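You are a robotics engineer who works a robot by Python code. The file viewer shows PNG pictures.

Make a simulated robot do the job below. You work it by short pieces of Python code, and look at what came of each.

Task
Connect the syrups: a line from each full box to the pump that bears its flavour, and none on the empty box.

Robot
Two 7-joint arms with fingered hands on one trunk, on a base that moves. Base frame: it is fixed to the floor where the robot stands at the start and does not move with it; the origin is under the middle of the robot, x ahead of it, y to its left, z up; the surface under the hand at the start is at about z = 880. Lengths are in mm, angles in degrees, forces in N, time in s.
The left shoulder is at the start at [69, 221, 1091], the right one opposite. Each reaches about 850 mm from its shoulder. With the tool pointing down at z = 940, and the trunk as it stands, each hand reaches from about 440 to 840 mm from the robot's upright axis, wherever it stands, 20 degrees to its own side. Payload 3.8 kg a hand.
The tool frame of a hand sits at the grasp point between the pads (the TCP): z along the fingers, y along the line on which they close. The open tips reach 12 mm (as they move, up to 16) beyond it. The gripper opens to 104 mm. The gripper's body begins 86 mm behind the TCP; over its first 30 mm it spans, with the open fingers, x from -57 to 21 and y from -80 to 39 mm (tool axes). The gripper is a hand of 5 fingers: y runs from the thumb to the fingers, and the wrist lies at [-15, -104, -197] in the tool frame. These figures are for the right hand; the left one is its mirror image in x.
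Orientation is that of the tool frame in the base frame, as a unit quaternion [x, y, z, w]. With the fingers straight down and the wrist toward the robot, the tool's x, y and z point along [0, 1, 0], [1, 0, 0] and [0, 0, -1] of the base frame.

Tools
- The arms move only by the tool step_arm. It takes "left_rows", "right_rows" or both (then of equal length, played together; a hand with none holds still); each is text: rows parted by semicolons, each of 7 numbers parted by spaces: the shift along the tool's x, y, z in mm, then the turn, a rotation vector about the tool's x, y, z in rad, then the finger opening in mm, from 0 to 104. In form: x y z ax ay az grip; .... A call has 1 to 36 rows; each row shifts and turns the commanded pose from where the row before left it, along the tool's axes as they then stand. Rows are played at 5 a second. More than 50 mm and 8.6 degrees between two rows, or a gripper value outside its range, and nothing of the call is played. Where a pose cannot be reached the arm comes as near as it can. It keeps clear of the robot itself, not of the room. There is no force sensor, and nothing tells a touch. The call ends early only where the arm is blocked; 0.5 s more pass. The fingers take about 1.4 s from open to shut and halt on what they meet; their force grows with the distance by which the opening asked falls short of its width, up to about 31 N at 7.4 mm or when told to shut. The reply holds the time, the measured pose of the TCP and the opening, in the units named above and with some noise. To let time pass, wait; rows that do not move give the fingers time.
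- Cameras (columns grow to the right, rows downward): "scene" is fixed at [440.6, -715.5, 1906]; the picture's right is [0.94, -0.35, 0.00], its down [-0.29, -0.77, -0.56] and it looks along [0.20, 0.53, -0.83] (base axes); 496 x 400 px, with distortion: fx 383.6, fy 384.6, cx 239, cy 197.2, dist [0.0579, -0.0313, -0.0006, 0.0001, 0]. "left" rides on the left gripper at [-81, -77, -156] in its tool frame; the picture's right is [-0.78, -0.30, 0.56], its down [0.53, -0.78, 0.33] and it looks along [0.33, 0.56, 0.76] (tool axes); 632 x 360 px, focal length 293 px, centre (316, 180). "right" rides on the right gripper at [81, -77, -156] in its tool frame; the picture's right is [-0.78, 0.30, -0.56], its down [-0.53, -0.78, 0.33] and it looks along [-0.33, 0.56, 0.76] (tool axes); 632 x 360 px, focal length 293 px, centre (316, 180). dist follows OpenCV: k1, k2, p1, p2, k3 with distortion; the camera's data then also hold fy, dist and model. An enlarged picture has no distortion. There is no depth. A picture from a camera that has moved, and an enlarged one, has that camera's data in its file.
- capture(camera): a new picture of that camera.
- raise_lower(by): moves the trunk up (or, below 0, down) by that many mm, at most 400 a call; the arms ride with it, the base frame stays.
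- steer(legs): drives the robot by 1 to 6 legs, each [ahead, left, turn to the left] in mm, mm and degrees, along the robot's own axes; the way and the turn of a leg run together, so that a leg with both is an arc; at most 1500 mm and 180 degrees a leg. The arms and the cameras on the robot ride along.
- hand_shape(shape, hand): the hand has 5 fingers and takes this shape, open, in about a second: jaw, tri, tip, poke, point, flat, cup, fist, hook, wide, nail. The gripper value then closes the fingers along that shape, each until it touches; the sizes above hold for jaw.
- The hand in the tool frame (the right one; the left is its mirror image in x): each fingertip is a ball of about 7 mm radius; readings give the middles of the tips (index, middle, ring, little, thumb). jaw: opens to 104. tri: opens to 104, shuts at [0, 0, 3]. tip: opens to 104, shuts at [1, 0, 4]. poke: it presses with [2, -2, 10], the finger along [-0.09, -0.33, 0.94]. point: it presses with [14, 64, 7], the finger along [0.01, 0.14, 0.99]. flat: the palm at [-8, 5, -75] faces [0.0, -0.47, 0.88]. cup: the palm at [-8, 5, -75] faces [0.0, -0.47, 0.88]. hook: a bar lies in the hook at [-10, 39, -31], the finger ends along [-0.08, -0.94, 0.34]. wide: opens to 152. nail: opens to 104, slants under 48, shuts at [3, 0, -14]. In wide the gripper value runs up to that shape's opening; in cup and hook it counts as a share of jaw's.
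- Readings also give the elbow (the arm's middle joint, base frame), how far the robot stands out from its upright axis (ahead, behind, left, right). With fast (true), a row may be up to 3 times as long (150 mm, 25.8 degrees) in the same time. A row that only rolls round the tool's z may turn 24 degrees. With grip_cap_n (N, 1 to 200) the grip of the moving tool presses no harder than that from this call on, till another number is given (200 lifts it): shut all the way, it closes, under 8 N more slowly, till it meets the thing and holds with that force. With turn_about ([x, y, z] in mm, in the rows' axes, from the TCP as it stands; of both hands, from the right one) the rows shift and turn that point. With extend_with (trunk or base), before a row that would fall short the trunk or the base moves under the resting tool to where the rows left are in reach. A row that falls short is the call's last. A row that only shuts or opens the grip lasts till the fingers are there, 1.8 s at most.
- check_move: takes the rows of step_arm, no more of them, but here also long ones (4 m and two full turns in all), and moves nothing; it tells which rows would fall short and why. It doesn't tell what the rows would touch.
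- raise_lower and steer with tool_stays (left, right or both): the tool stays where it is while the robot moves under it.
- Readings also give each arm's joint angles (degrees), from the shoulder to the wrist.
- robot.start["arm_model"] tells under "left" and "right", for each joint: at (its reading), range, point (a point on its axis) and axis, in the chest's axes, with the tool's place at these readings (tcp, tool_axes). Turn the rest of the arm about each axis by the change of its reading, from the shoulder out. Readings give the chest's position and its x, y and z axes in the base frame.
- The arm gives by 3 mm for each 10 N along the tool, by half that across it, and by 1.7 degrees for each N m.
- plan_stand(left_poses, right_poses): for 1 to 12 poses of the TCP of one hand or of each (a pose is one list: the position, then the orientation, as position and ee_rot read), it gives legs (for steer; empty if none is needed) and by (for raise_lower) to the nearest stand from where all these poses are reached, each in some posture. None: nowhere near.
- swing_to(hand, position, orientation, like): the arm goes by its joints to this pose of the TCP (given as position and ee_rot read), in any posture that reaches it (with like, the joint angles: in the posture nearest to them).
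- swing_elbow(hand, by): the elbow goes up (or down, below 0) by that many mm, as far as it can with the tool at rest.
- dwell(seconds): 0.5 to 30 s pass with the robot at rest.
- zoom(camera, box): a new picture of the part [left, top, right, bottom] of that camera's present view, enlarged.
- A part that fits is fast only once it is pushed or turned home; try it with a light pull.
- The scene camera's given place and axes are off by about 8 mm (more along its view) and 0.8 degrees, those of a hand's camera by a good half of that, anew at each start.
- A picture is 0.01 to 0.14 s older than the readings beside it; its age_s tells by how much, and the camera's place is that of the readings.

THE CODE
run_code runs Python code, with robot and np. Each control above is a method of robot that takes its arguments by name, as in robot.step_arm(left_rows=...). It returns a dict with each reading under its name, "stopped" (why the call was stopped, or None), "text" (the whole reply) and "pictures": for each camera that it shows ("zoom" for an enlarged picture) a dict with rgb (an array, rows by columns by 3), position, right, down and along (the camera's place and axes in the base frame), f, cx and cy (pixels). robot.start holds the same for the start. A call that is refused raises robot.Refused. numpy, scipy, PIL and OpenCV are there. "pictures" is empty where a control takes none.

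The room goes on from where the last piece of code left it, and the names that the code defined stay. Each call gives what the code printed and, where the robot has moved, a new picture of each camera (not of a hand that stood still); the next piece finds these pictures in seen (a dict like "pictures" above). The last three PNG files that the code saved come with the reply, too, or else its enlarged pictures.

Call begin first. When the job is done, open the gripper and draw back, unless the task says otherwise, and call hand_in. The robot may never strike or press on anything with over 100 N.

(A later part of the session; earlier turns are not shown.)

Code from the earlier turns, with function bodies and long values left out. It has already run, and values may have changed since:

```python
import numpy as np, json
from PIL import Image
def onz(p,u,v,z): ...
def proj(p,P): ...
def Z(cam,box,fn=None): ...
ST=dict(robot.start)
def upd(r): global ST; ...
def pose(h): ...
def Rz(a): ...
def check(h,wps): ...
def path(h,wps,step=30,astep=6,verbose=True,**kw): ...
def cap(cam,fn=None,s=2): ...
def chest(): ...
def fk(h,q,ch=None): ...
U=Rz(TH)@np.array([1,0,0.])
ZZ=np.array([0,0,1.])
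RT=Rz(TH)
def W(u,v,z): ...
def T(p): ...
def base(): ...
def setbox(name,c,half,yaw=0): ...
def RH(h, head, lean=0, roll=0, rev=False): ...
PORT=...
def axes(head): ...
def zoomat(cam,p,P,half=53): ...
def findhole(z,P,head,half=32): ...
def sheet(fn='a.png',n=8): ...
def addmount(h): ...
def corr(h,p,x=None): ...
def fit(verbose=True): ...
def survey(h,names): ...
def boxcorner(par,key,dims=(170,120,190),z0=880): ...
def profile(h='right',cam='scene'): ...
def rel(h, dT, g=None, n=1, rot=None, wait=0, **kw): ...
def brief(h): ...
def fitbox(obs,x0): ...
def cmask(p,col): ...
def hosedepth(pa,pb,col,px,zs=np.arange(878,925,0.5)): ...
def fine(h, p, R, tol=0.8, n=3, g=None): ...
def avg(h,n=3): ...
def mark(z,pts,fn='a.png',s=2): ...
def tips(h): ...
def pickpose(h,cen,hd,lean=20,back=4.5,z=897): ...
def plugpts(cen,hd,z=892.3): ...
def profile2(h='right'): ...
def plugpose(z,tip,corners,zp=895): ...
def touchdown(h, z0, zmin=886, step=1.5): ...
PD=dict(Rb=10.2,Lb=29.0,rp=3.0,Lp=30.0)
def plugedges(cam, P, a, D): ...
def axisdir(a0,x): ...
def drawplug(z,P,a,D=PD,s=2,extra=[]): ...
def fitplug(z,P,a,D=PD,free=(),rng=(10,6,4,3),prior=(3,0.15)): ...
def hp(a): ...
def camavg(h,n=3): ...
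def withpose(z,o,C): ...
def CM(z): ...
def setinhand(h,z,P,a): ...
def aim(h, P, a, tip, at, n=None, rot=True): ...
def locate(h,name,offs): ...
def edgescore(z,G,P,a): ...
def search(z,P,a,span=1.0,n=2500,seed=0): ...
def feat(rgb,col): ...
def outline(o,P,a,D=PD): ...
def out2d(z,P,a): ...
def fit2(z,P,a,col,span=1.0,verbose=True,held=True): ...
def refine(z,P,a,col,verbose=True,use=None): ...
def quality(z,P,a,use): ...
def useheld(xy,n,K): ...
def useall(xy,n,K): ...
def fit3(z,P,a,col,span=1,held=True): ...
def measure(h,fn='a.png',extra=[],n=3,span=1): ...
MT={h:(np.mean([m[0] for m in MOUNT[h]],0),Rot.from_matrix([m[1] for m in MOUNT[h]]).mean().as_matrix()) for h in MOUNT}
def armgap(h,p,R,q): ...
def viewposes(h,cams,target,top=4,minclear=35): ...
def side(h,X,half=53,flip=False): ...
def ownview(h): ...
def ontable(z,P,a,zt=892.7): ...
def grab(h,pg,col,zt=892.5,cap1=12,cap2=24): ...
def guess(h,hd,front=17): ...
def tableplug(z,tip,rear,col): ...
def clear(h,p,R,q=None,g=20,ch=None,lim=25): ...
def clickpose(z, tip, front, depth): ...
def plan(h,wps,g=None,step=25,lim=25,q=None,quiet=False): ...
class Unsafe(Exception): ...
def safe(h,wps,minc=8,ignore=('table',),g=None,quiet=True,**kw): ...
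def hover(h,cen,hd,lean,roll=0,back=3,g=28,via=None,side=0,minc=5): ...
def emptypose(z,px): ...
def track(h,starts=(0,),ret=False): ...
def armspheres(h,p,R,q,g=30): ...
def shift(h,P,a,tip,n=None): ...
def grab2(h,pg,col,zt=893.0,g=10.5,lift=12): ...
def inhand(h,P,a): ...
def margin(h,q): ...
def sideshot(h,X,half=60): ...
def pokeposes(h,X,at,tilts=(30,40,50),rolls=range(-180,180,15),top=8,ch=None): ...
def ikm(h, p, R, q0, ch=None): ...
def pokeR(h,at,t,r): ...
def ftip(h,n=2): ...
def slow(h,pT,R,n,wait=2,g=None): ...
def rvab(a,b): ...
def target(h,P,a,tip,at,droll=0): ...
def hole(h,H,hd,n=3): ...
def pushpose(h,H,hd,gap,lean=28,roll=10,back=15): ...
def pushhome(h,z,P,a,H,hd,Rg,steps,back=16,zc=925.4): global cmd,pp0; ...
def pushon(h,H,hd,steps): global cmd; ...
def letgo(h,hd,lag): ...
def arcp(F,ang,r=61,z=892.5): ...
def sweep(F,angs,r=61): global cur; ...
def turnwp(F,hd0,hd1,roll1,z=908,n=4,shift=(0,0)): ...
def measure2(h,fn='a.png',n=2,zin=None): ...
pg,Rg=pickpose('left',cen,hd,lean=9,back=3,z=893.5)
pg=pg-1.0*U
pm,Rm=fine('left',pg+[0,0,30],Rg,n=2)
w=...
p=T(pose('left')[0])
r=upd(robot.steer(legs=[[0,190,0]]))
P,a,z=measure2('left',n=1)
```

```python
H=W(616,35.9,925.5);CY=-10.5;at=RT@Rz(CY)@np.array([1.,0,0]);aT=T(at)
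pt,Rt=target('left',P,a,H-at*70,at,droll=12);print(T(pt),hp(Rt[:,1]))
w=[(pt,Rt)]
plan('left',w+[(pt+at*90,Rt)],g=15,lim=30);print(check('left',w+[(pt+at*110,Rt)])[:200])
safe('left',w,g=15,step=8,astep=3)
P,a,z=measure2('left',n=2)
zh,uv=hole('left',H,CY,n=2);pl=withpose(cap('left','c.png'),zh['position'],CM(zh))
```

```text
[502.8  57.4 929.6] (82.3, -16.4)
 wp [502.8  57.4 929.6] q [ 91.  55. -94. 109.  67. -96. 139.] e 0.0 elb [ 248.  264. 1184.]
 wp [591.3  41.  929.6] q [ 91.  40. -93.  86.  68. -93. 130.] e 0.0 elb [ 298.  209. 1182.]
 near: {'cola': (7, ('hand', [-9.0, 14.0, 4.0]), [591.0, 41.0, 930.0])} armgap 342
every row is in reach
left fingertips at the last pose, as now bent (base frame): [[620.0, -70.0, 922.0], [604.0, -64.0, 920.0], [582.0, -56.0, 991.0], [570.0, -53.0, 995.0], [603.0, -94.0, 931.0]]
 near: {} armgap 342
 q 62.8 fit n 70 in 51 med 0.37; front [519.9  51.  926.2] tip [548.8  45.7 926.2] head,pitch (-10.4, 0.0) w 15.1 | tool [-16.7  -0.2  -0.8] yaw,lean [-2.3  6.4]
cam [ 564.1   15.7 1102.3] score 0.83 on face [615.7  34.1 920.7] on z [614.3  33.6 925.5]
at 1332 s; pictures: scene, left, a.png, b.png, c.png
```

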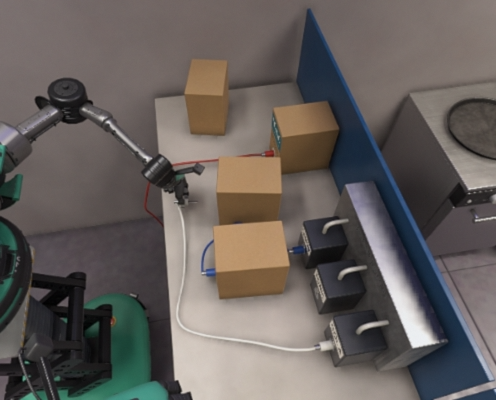

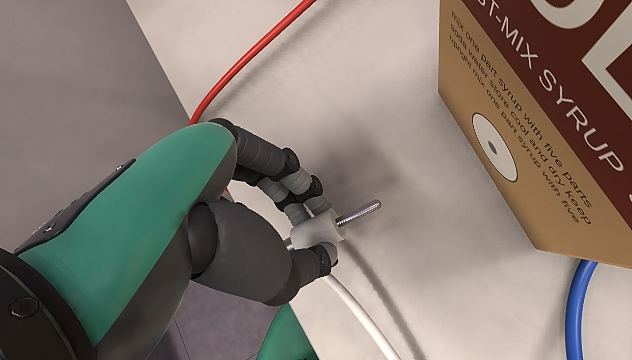

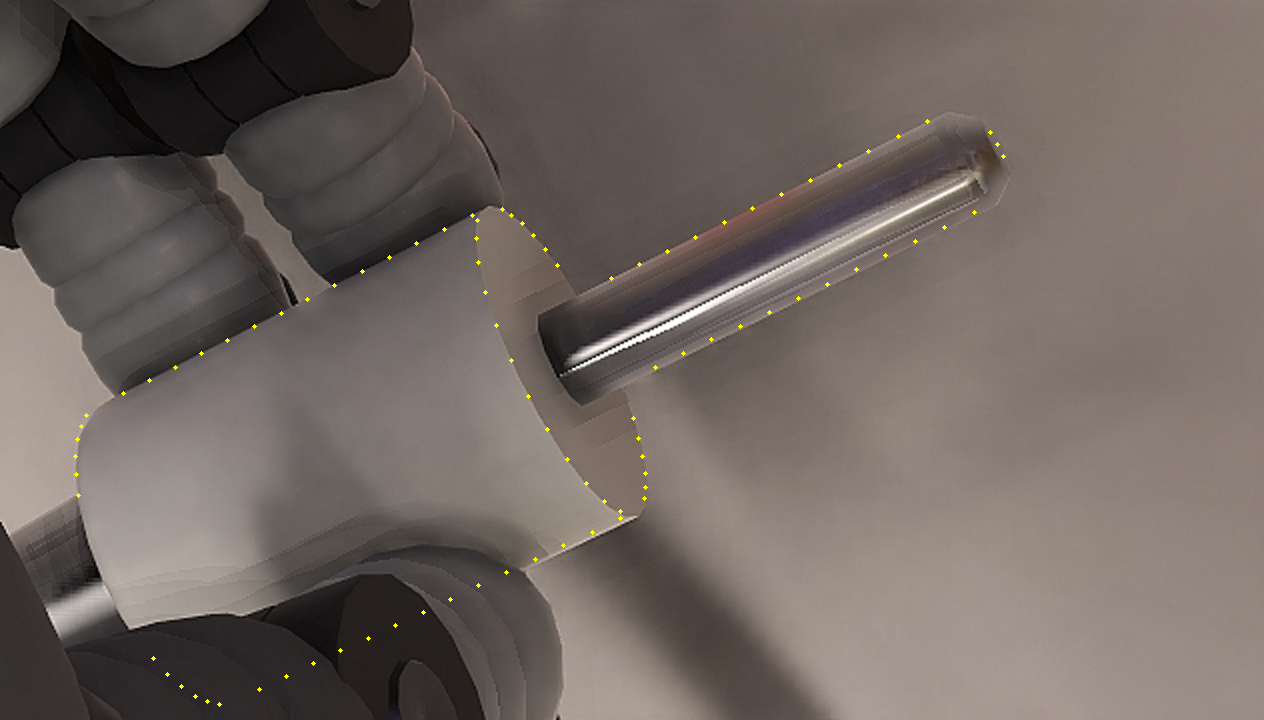

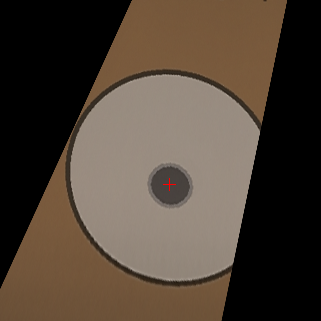

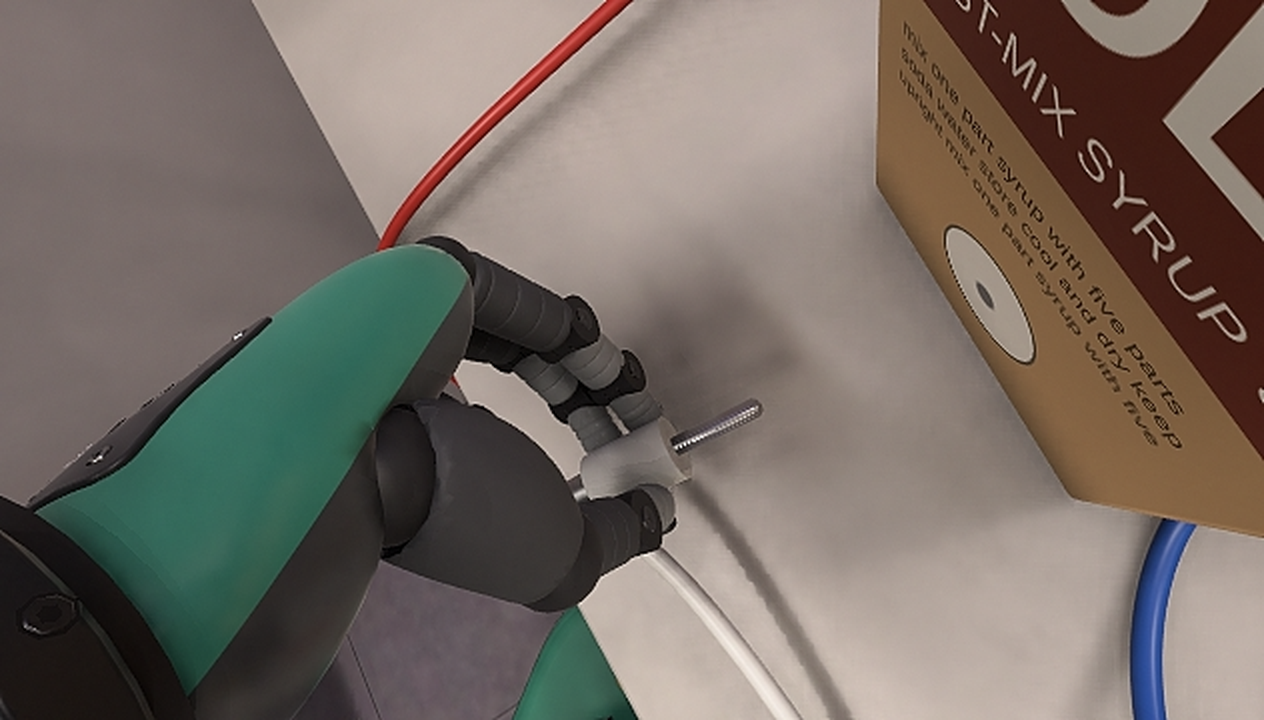

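```python
c1=T(onz(pl,438.3,92,883));c2=T(onz(pl,535.5,248.5,883));CY=np.degrees(np.arctan2(*(c1-c2)[[1,0]]))-90;print(c1,c2,CY,(c1+c2)/2)
at=RT@Rz(CY)@np.array([1.,0,0]);aT=T(at);H=W(614.4,33.6,925.5);PORT['cola']=[H,CY]
cc=(c1+c2)/2+aT*86.6;setbox('cola',(cc[0],cc[1],977),(87,61,95),CY);print(cc)
aim('left',P,a,H-at*22,at)
P,a,z=measure2('left',n=3);print('want',T(H-at*22))
Z('scene',[190,180,240,220],'b.png');
```

```text
[627.1  92.4 883. ] [603.1 -25.6 883. ] -11.491897012148385 [615.1  33.4 883. ]
[700.   16.1 883. ]
 move [44.2 -6.9 -0.7] rot [ 0.   0.  -1.1]
 q 38.6 fit n 33 in 30 med 0.27; front [549.4  52.3 875.3] tip [578.2  46.2 876.6] head,pitch (-11.9, 2.5) w 15.1 | tool [ 2.3 18.9 45.2] yaw,lean [-3.4  4. ]
want [592.8  38.  925.5]
at 1335 s; pictures: scene, left, a.png, b.png
```

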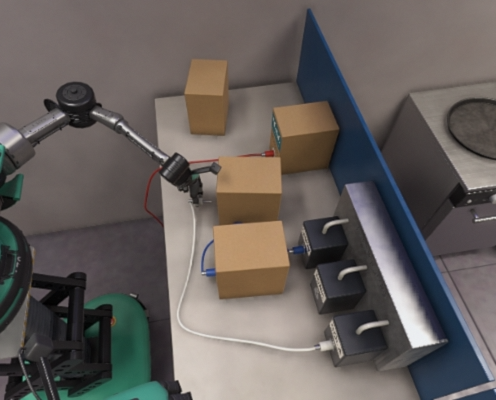

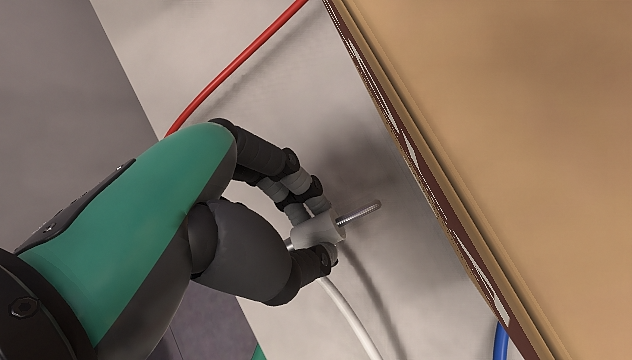

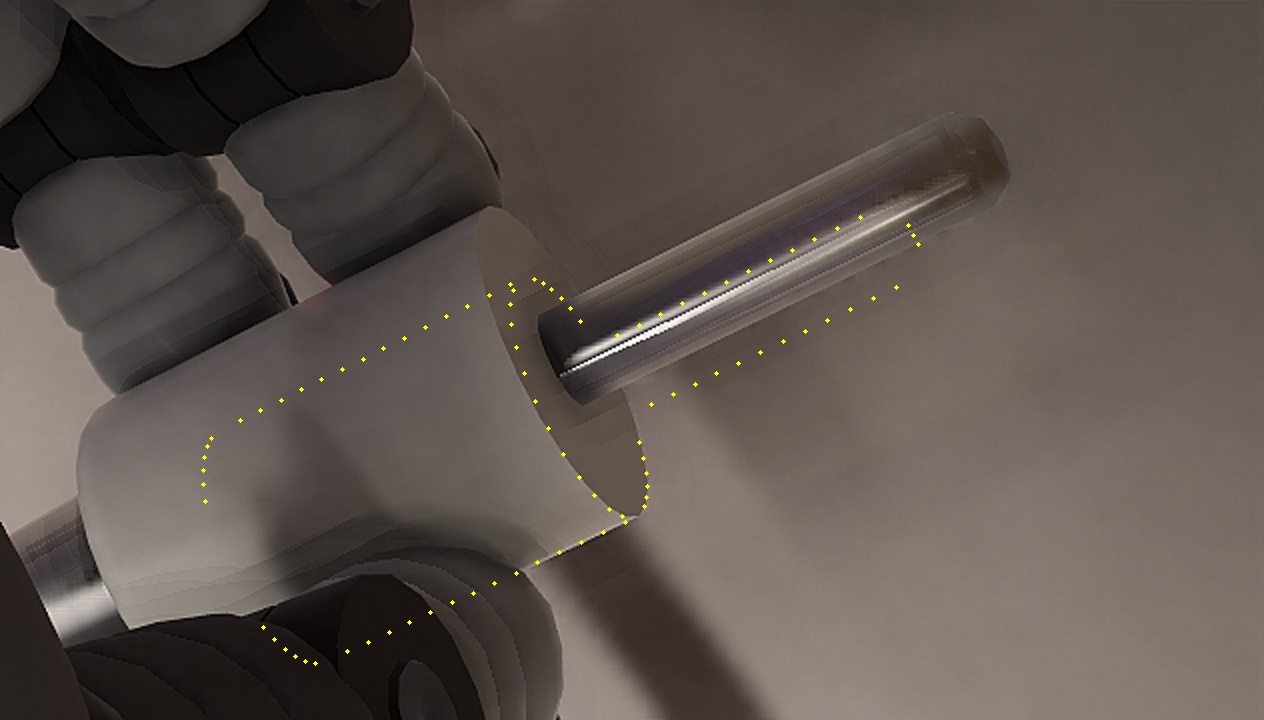

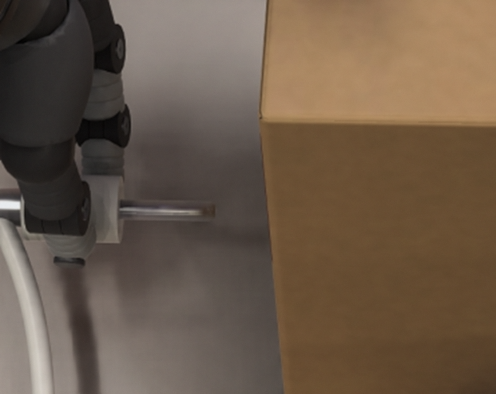

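```python
def fromtool(h,fr,yaw,lean,n=2):
    s=1 if h=='right' else -1;o,C=camavg(h,n);Rt=C@MT[h][1].T;pt=o-Rt@MT[h][0]
    y,zz=np.sin(np.radians([yaw,lean]));a=Rt@np.array([s*np.sqrt(1-y*y-zz*zz),y,zz]);P=pt+Rt@np.array(fr)
    print(' front',T(P),'tip',T(P+a*PD['Lp']),hp(a));return P,a
P,a=fromtool('left',[-16.7,-0.1,-0.7],-2.3,6.7,3)
cams=[W(u,v,z) for u in(470,520) for v in(-150,-220) for z in(1020,1080)]
VP=[v for v in viewposes('right',cams,H-at*10,top=8,minclear=35)]
```

```text
front [562.9  45.3 926.3] tip [591.7  39.4 926.1] (-11.6, -0.4)
147 tcp [ 425.9  -44.1 1016.5] z [-5.6  8.1  1.8] x [ 2.4 -0.5  9.7] q [ 20.   6. -28.  95.  97. -58.  31.] gap 58 (450, 60) [ 470. -220. 1080.]
197 tcp [447.3 -55.  984.1] z [-2.1  9.7  1. ] x [6.1 0.5 7.9] q [ 13.   8. -28. 110.  61. -55.  78.] gap 77 (300, 70) [ 470. -220. 1080.]
244 tcp [ 466.4  -27.9 1017.7] z [ 5.2  8.2 -2.6] x [ 2.5 -4.3 -8.7] q [  46.   18.  -48.  104.   82.  -64. -138.] gap 47 (120, 270) [ 470. -220. 1020.]
277 tcp [ 467.2  -28.5 1004.7] z [1.4 8.5 5. ] x [ 8.3 -3.8  4.2] q [  1.  -9. -23. 108.  58. -47.  92.] gap 45 (300, 70) [ 470. -220. 1020.]
285 tcp [422.1 -37.5 983.5] z [2.2 9.5 2.1] x [ 9.8 -2.1 -0.8] q [  7.  -2. -27. 117.  48. -75. 138.] gap 94 (120, 90) [ 470. -220. 1020.]
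293 tcp [ 417.7  -45.6 1018.5] z [2.2 9.7 0.4] x [ 9.7 -2.2 -1.1] q [ 15.  -3. -28. 122.  43. -89. 153.] gap 86 (120, 90) [ 470. -220. 1080.]
296 tcp [ 460.9  -34.8 1029.3] z [1.2 9.4 3.3] x [ 8.4 -2.7  4.6] q [  5.  -8. -24. 116.  43. -60. 107.] gap 49 (300, 70) [ 470. -220. 1080.]
332 tcp [421.8 -56.  992.2] z [ 3.   9.3 -1.9] x [ 9.2 -3.4 -2.1] q [  20.   -5.  -30.  119.   36. -101.  164.] gap 95 (90, 180) [ 470. -220. 1080.]
at 1337 s; pictures: scene
```

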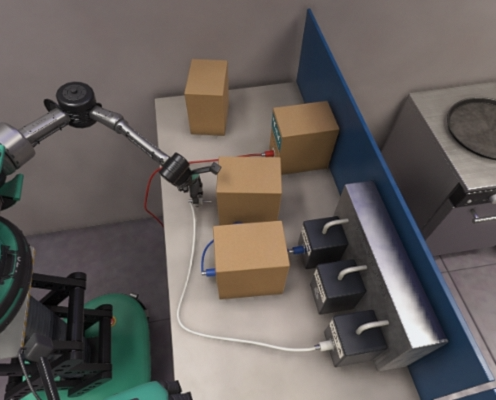

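```python
try: safe('right',[(W(470,-420,1200),RH('right',140,0,0)),(W(490,-230,1070),RH('right',170,0,-15))],quiet=False,g=45)
except Unsafe as e: print(e)
shift('left',P,a,H-at*7)
zs=side('right',H-at*12,40);mark(zs,[(H,(255,0,0))],'b.png');
```

```text
wp [ 470. -420. 1200.] q [  68.   51.  -17.  108.   90. -106.   -4.] e 0.0 elb [ 249. -625. 1137.]
 wp [ 490. -230. 1070.] q [ 51.  32. -27. 108.  86. -84. -28.] e 0.0 elb [ 268. -547. 1041.]
 near: {} armgap 150
 move [15.8 -4.4 -0.6]
at 1342 s; pictures: scene, right, left, b.png
```

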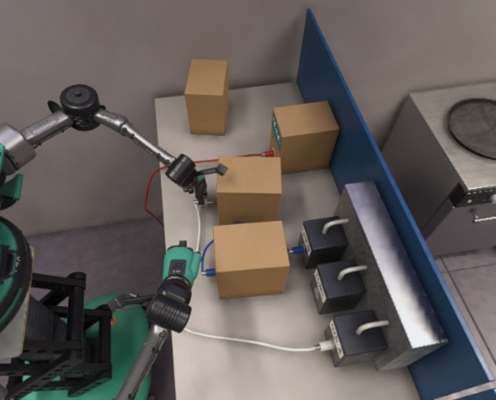

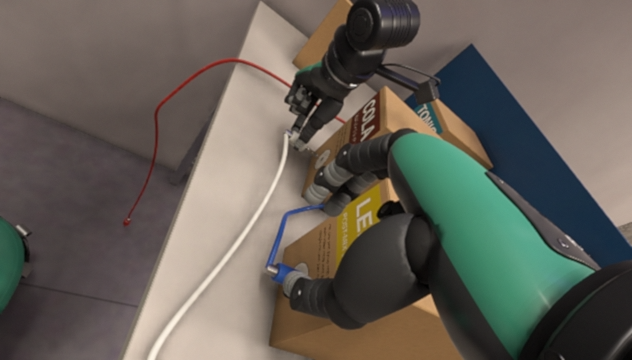

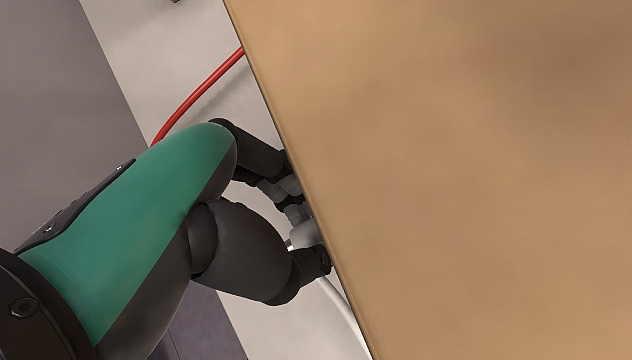

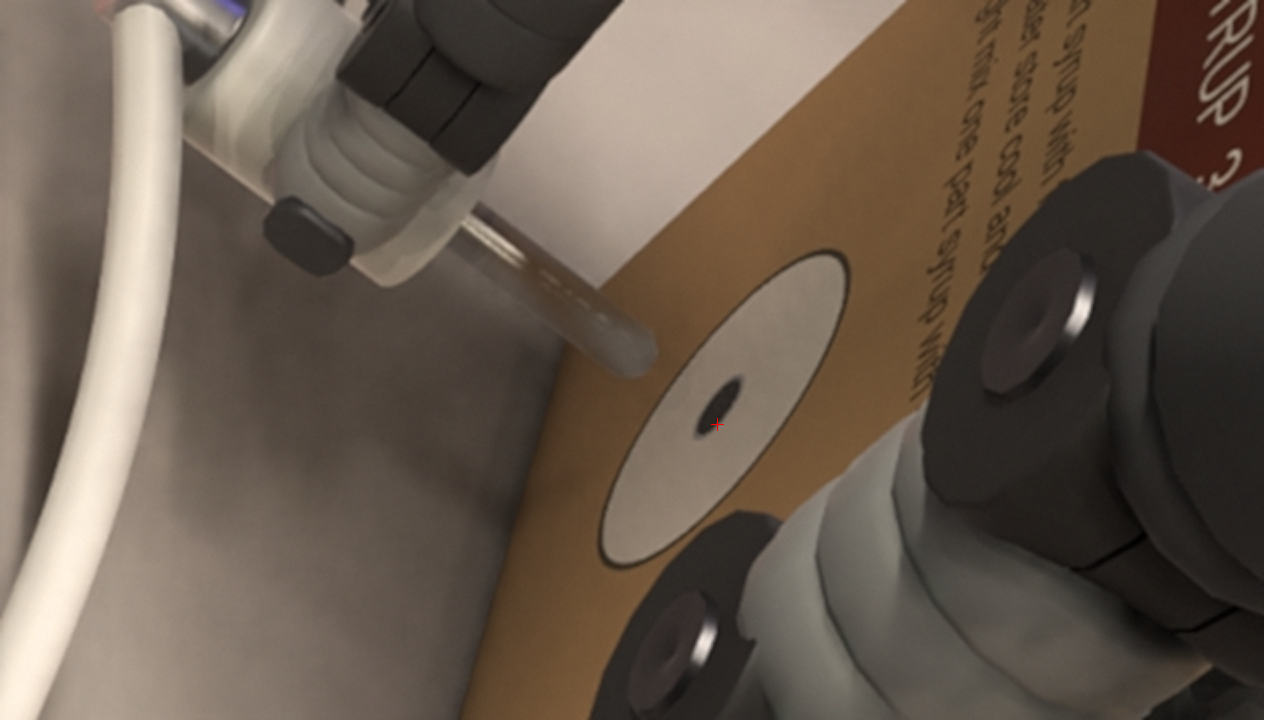

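```python
c=corr('right',cap('right'));u=proj(c,H-at*18);BX=[u[0]-36,u[1]-22,u[0]+36,u[1]+19]
pp0,_=avg('left',2);cmd=0;ims=[]
for d in (8,5,5,5):
    rel('left',aT*d,n=2,wait=2);cmd+=d;ims.append(Z('right',BX)['rgb']);pm,_=avg('left',1);dd=pm-pp0
    print(cmd,'tcp',round(dd@at,1),round(dd@np.cross(ZZ,at),1),round(dd[2],1),ST['left_width'],ST['left_fingertips'][0],ST['left_fingertips'][4])
    if cmd-dd@at>3.5 or ST['left_fingertips'][4][0]>2.5: break
def grid(ims,fn='a.png'):
    ims=list(ims)
    while len(ims)%2: ims.append(ims[-1]*0)
    Image.fromarray(np.vstack([np.hstack(ims[i:i+2]) for i in range(0,len(ims),2)])).save(fn)
grid(ims)
```

```text
8 tcp 9.4 1.3 1.7 15.3 [-8.7, 15.0, 4.3] [0.6, -14.6, 2.3]
13 tcp 14.5 2.3 1.1 15.3 [-8.7, 15.0, 4.3] [0.6, -14.6, 2.3]
18 tcp 19.3 1.9 -0.1 15.3 [-9.0, 15.2, 3.8] [0.6, -14.6, 2.3]
23 tcp 22.7 3.2 -1.0 15.4 [-9.0, 15.2, 3.8] [0.6, -14.6, 2.3]
at 1349 s; pictures: scene, left, a.png
```

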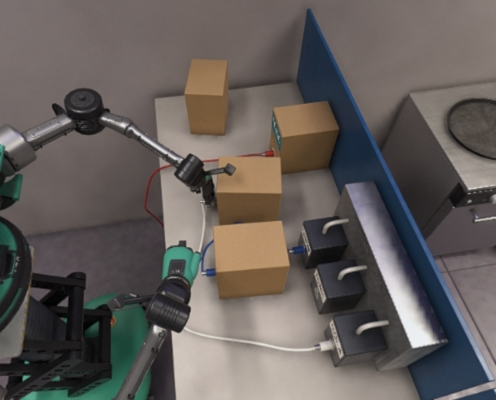

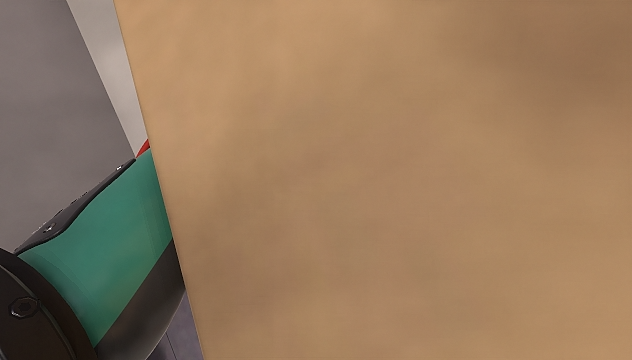

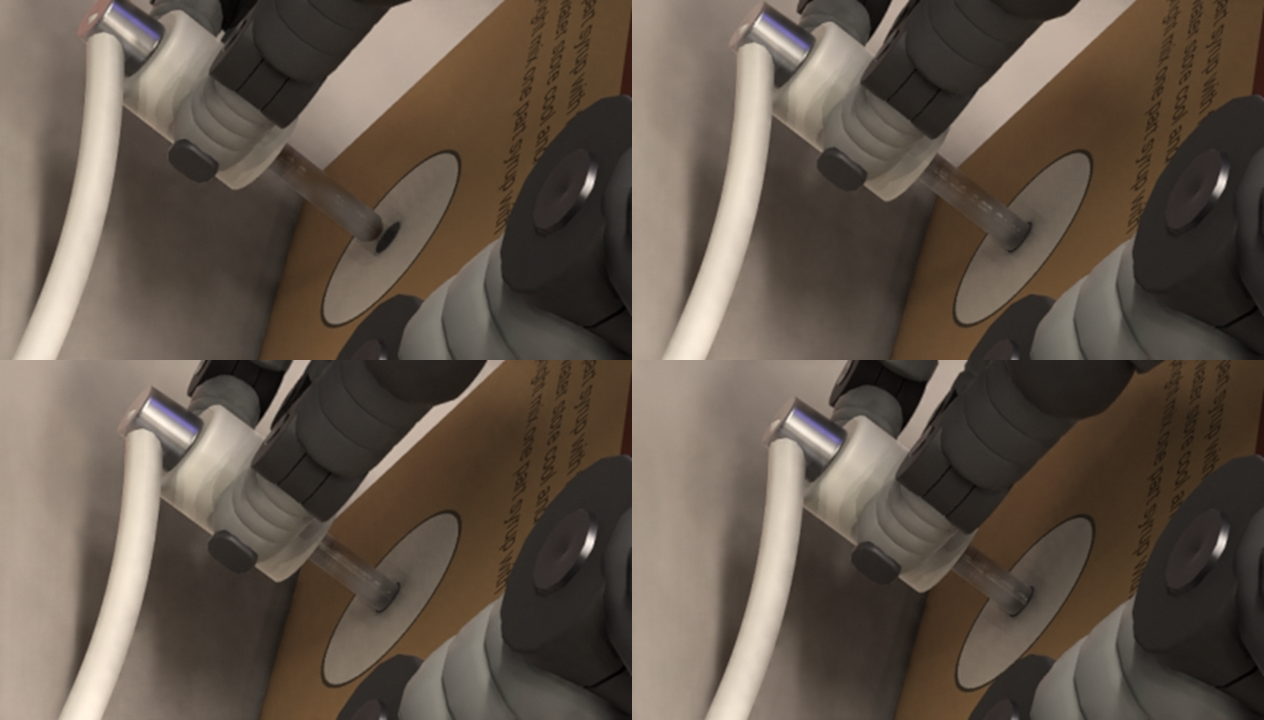

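```python
rel('left',aT*3,g=6,wait=2);cmd+=3;ims=[]
for d in (4,4,4):
    rel('left',aT*d,n=2,wait=2);cmd+=d;ims.append(Z('right',BX)['rgb']);pm,Rm=avg('left',1);dd=pm-pp0;cl=clear('left',pm,Rm,g=13,lim=12)
    print(cmd,'tcp',round(dd@at,1),round(dd@np.cross(ZZ,at),1),round(dd[2],1),ST['left_width'],ST['left_fingertips'][0],ST['left_fingertips'][4],cl)
    if cmd-dd@at>7.5 or ST['left_fingertips'][4][0]>4 or any(v[0]<4 for v in cl.values()): break
lag=cmd-dd@at;grid(ims)
```

```text
30 tcp 28.1 0.5 -0.5 14.3 [-9.1, 14.0, 4.0] [-1.2, -14.5, 1.6] {'cola': (10, ('hand', [-9.0, 12.0, 4.0]))}
34 tcp 32.5 1.0 -0.2 15.0 [-7.6, 14.8, 4.0] [0.1, -14.6, 2.1] {'cola': (5, ('hand', [-9.0, 12.0, 4.0]))}
38 tcp 35.8 1.5 -0.2 14.9 [-5.7, 14.7, 4.4] [0.4, -13.6, 2.2] {'cola': (2, ('hand', [-9.0, 12.0, 4.0]))}
at 1354 s; pictures: scene, left, a.png
```

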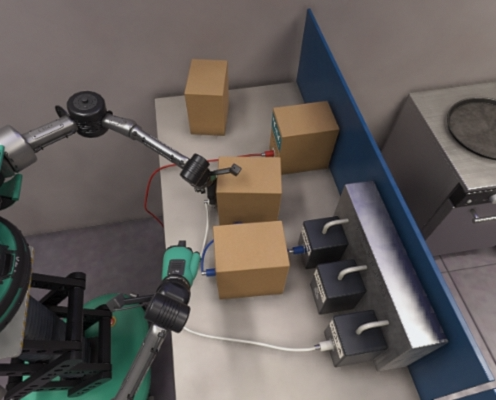

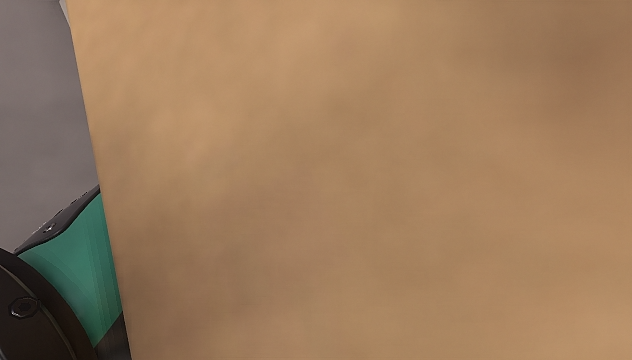

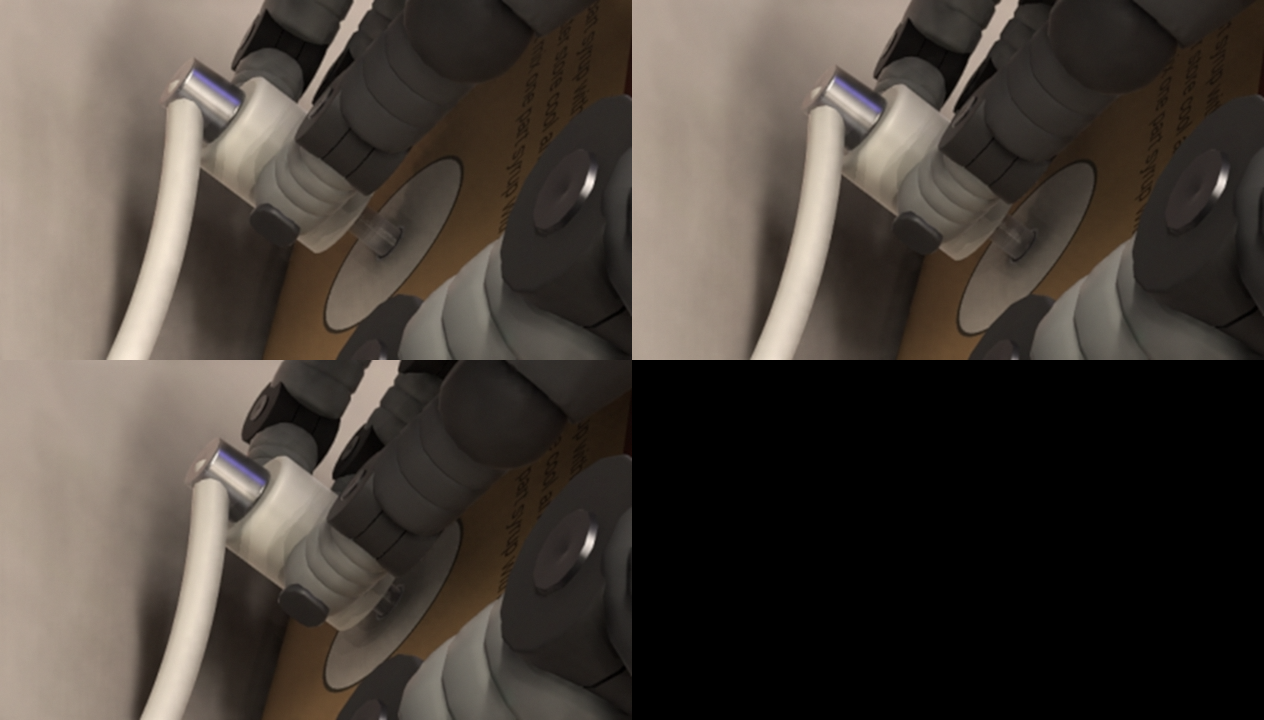

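```python
letgo('left',CY,3.0)
rel('left',-aT*25+[0,0,30],n=3,wait=1)
upd(robot.hand_shape(shape='tip',hand='left'));rel('left',[0,0,0],g=27,wait=1)
pg,Rg=pushpose('left',H,CY,5,roll=15)
w=[(pg+[0,0,70]-at*15,Rg,27),(pg+[0,0,25]-at*3,Rg,27)]
worst,_,gap=plan('left',w+[(pg,Rg),(pg+at*5,Rg)],g=27);tx=check('left',w+[(pg,Rg),(pg+at*18,Rg)]);print(tx[:100])
assert 'every row' in tx and gap>30
path('left',w,step=15,astep=5,verbose=False)
o,C=camavg('left',3);full=withpose(dict(f=292.8,cx=316.,cy=180.),o,C)
z=withpose(zoomat('left',full,H-at*20,60),o,C)
P,a=fit3(z,H-at*5,at,'white',span=0,held=True);print(T(P),hp(a),(H-P)@at)
Image.fromarray(drawplug(z,P,a,extra=[(H,(255,0,0))])).save('a.png')
```

```text
wp [579.1  42.7 997.7] q [ 93.  54. -90. 110.  55. -89. 147.] e 0.0 elb [ 253.  260. 1193.]
 wp [590.8  40.3 952.7] q [ 89.  52. -92. 106.  51. -85. 149.] e 0.0 elb [ 261.  252. 1177.]
 wp [593.8  39.7 927.7] q [ 87.  51. -94. 105.  49. -82. 150.] e 0.0 elb [ 264.  248. 1168.]
 wp [598.7  38.7 927.7] q [ 87.  50. -94. 103.  49. -82. 149.] e 0.0 elb [ 266.  246. 1168.]
 near: {'cola': (0, ('hand', [-9.0, 20.0, 4.0]), [599.0, 39.0, 928.0])} armgap 138
every row is in reach
left fingertips at the last pose, as now bent (base frame): [[613.0, -64.0, 92
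 q 50.4 fit n 48 in 41 med 0.41;[608.4  35.3 929.4] (-10.3, -3.3) 6.225075670662045
at 1368 s; pictures: scene, left, a.png
```

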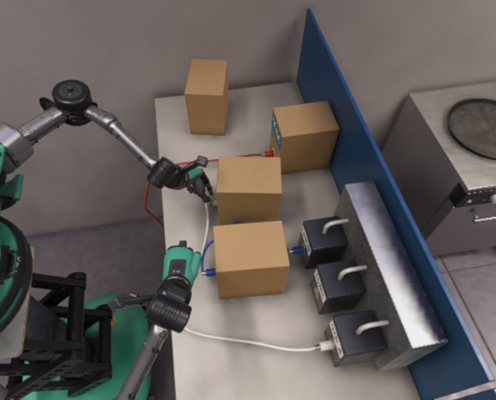

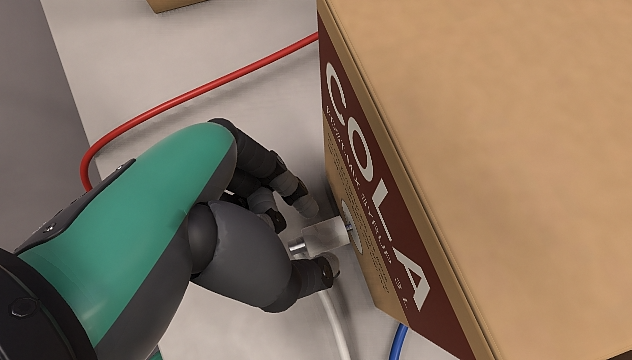

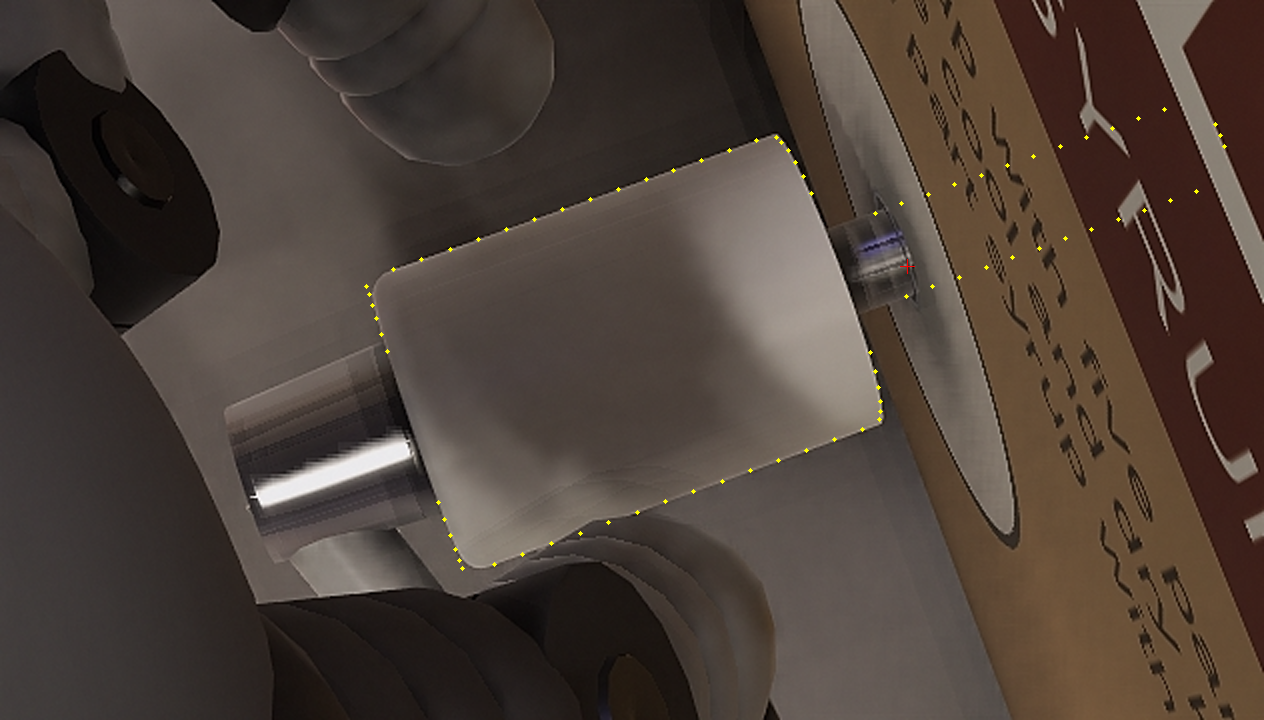

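```python
pushhome('left',z,P,a,H,CY,Rg,(4,3,2.5,2),back=15)
Z('right',BX,'b.png');
```

```text
centre [593.9  38.6 925.4]
[592.4  43.3 928.6] [592.8  40.4 927.8]
14.4 [-0.4, 14.2, 3.9] [0.1, -14.1, 3.9]
4 tcp 0.5 -0.7 1.2 14.4 [-0.4, 14.2, 3.9] [1.1, -13.6, 2.7]
7 tcp 1.0 -0.6 0.4 14.5 [0.2, 14.9, 4.4] [0.7, -14.1, 2.0]
9.5 tcp 3.8 -0.3 1.9 14.1 [0.2, 14.9, 4.4] [0.7, -14.1, 2.0]
11.5 tcp 5.4 0.6 1.0 14.0 [0.2, 14.9, 4.4] [0.7, -14.1, 2.0]
at 1385 s; pictures: scene, left, a.png, b.png
```

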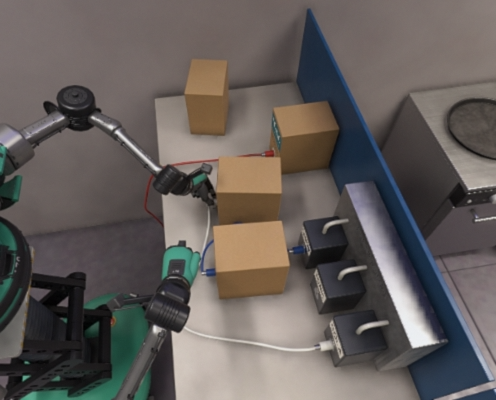

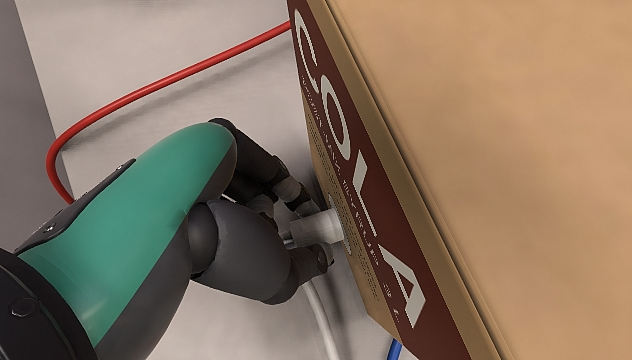

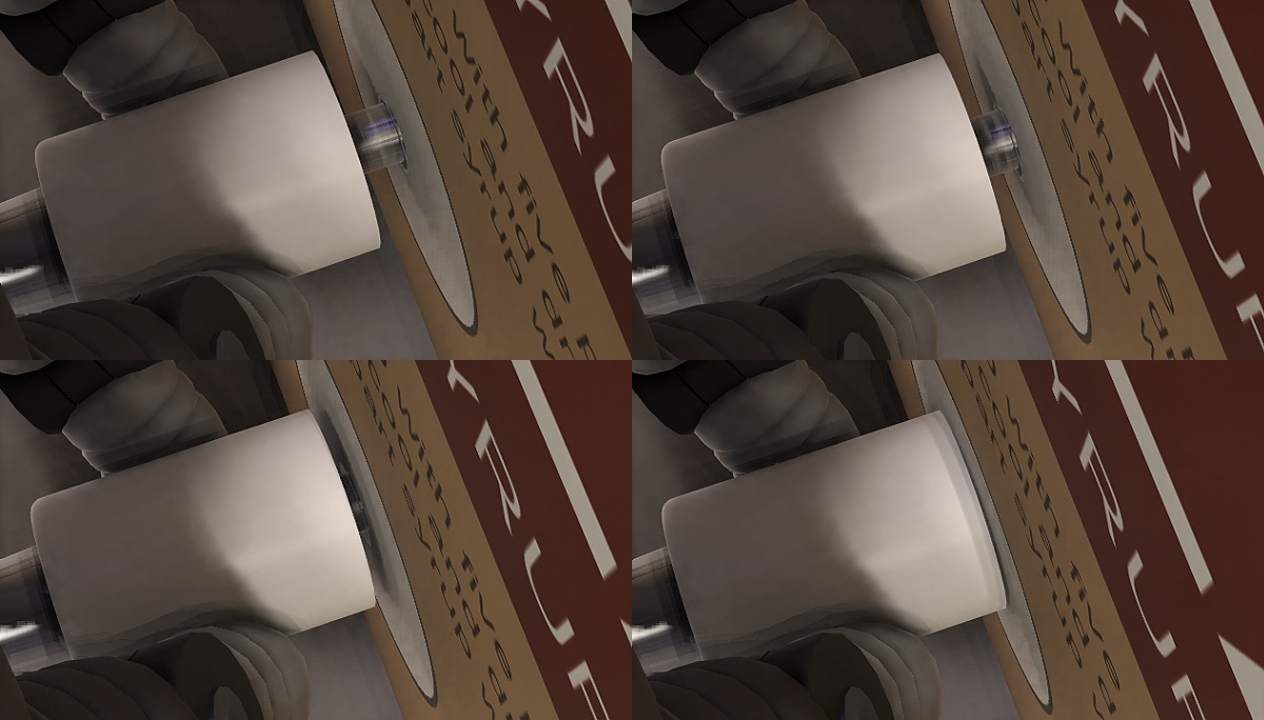

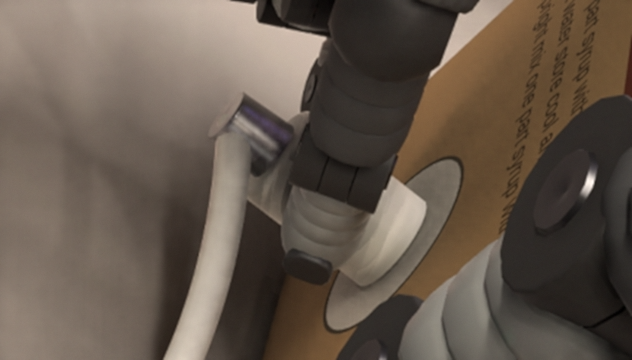

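```python
pushon('left',H,CY,(2,))
letgo('left',CY,min(6.0,cmd-(avg('left',1)[0]-pp0)@at-0.5))
Image.fromarray(side('left',H-at*12,40)['rgb']).save('b.png');Z('right',BX,'c.png');
```

```text
13.5 tcp 6.1 -1.3 1.9 14.0 [0.2, 14.9, 4.4] [0.7, -14.1, 2.0]
at 1393 s; pictures: scene, left, a.png, b.png, c.png
```

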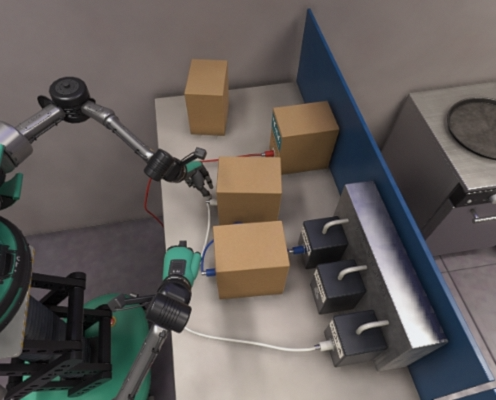

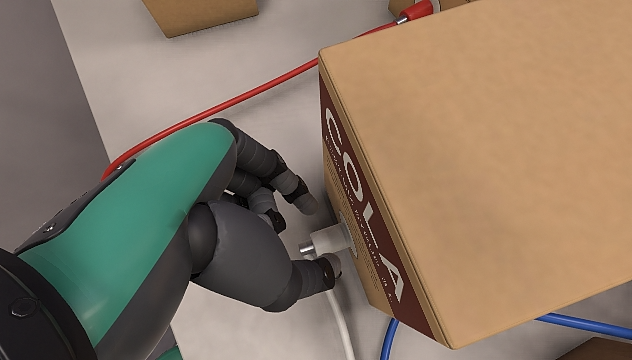

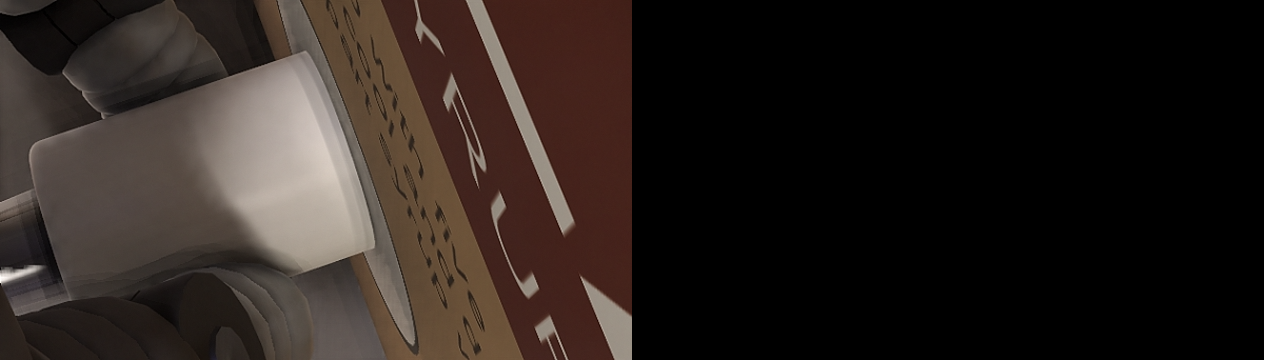

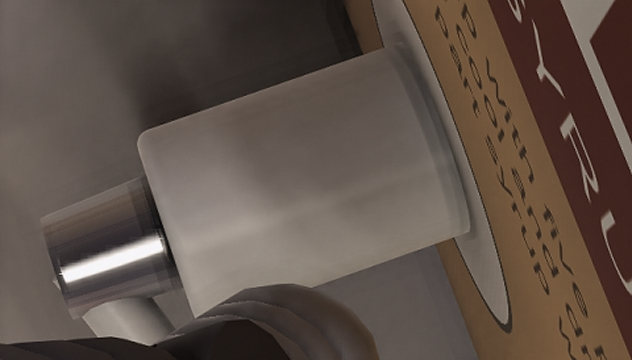

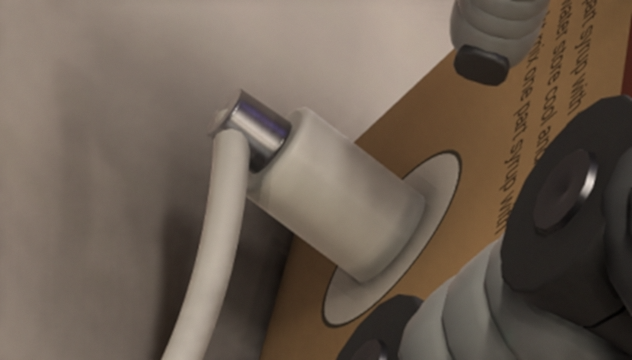

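```python
safe('left',[(W(540,60,1120),RH('left',-40,15,10),27),(W(420,130,1100),RH('left',-100,-10,0),27)],g=27,quiet=False)
o,C=camavg('left',2);pl=withpose(cap('left','a.png'),o,C);print(T(o))
o,C=camavg('right',2);pr=withpose(cap('right','b.png'),o,C);print(T(o))
print('shoulder',T(fk('left',ST['left_joint angles'])[2][1]),T(chest()[0]),ST['trunk travel left (down, up)'],ST['stands out'])
```

```text
wp [ 540.   60. 1120.] q [106.  60. -83. 110.  72. -96. 103.] e 0.0 elb [ 224.  278. 1238.]
 wp [ 420.  130. 1100.] q [108.  93. -82. 137.  77. -78.  31.] e 0.0 elb [  70.  331. 1208.]
 near: {'cola': (16, ('hand', [-9.0, 20.0, 4.0]), [580.0, 44.0, 1013.0])} armgap 174
[ 322.2   40.5 1236.7]
[ 386.9 -324.4 1198.3]
shoulder [  60.1   36.8 1200.1] [  23.6 -184.8 1203.4] [-276.0, 181.0] [522.0, 392.0, 582.0, 466.0]
at 1399 s; pictures: scene, left, a.png, b.png
```

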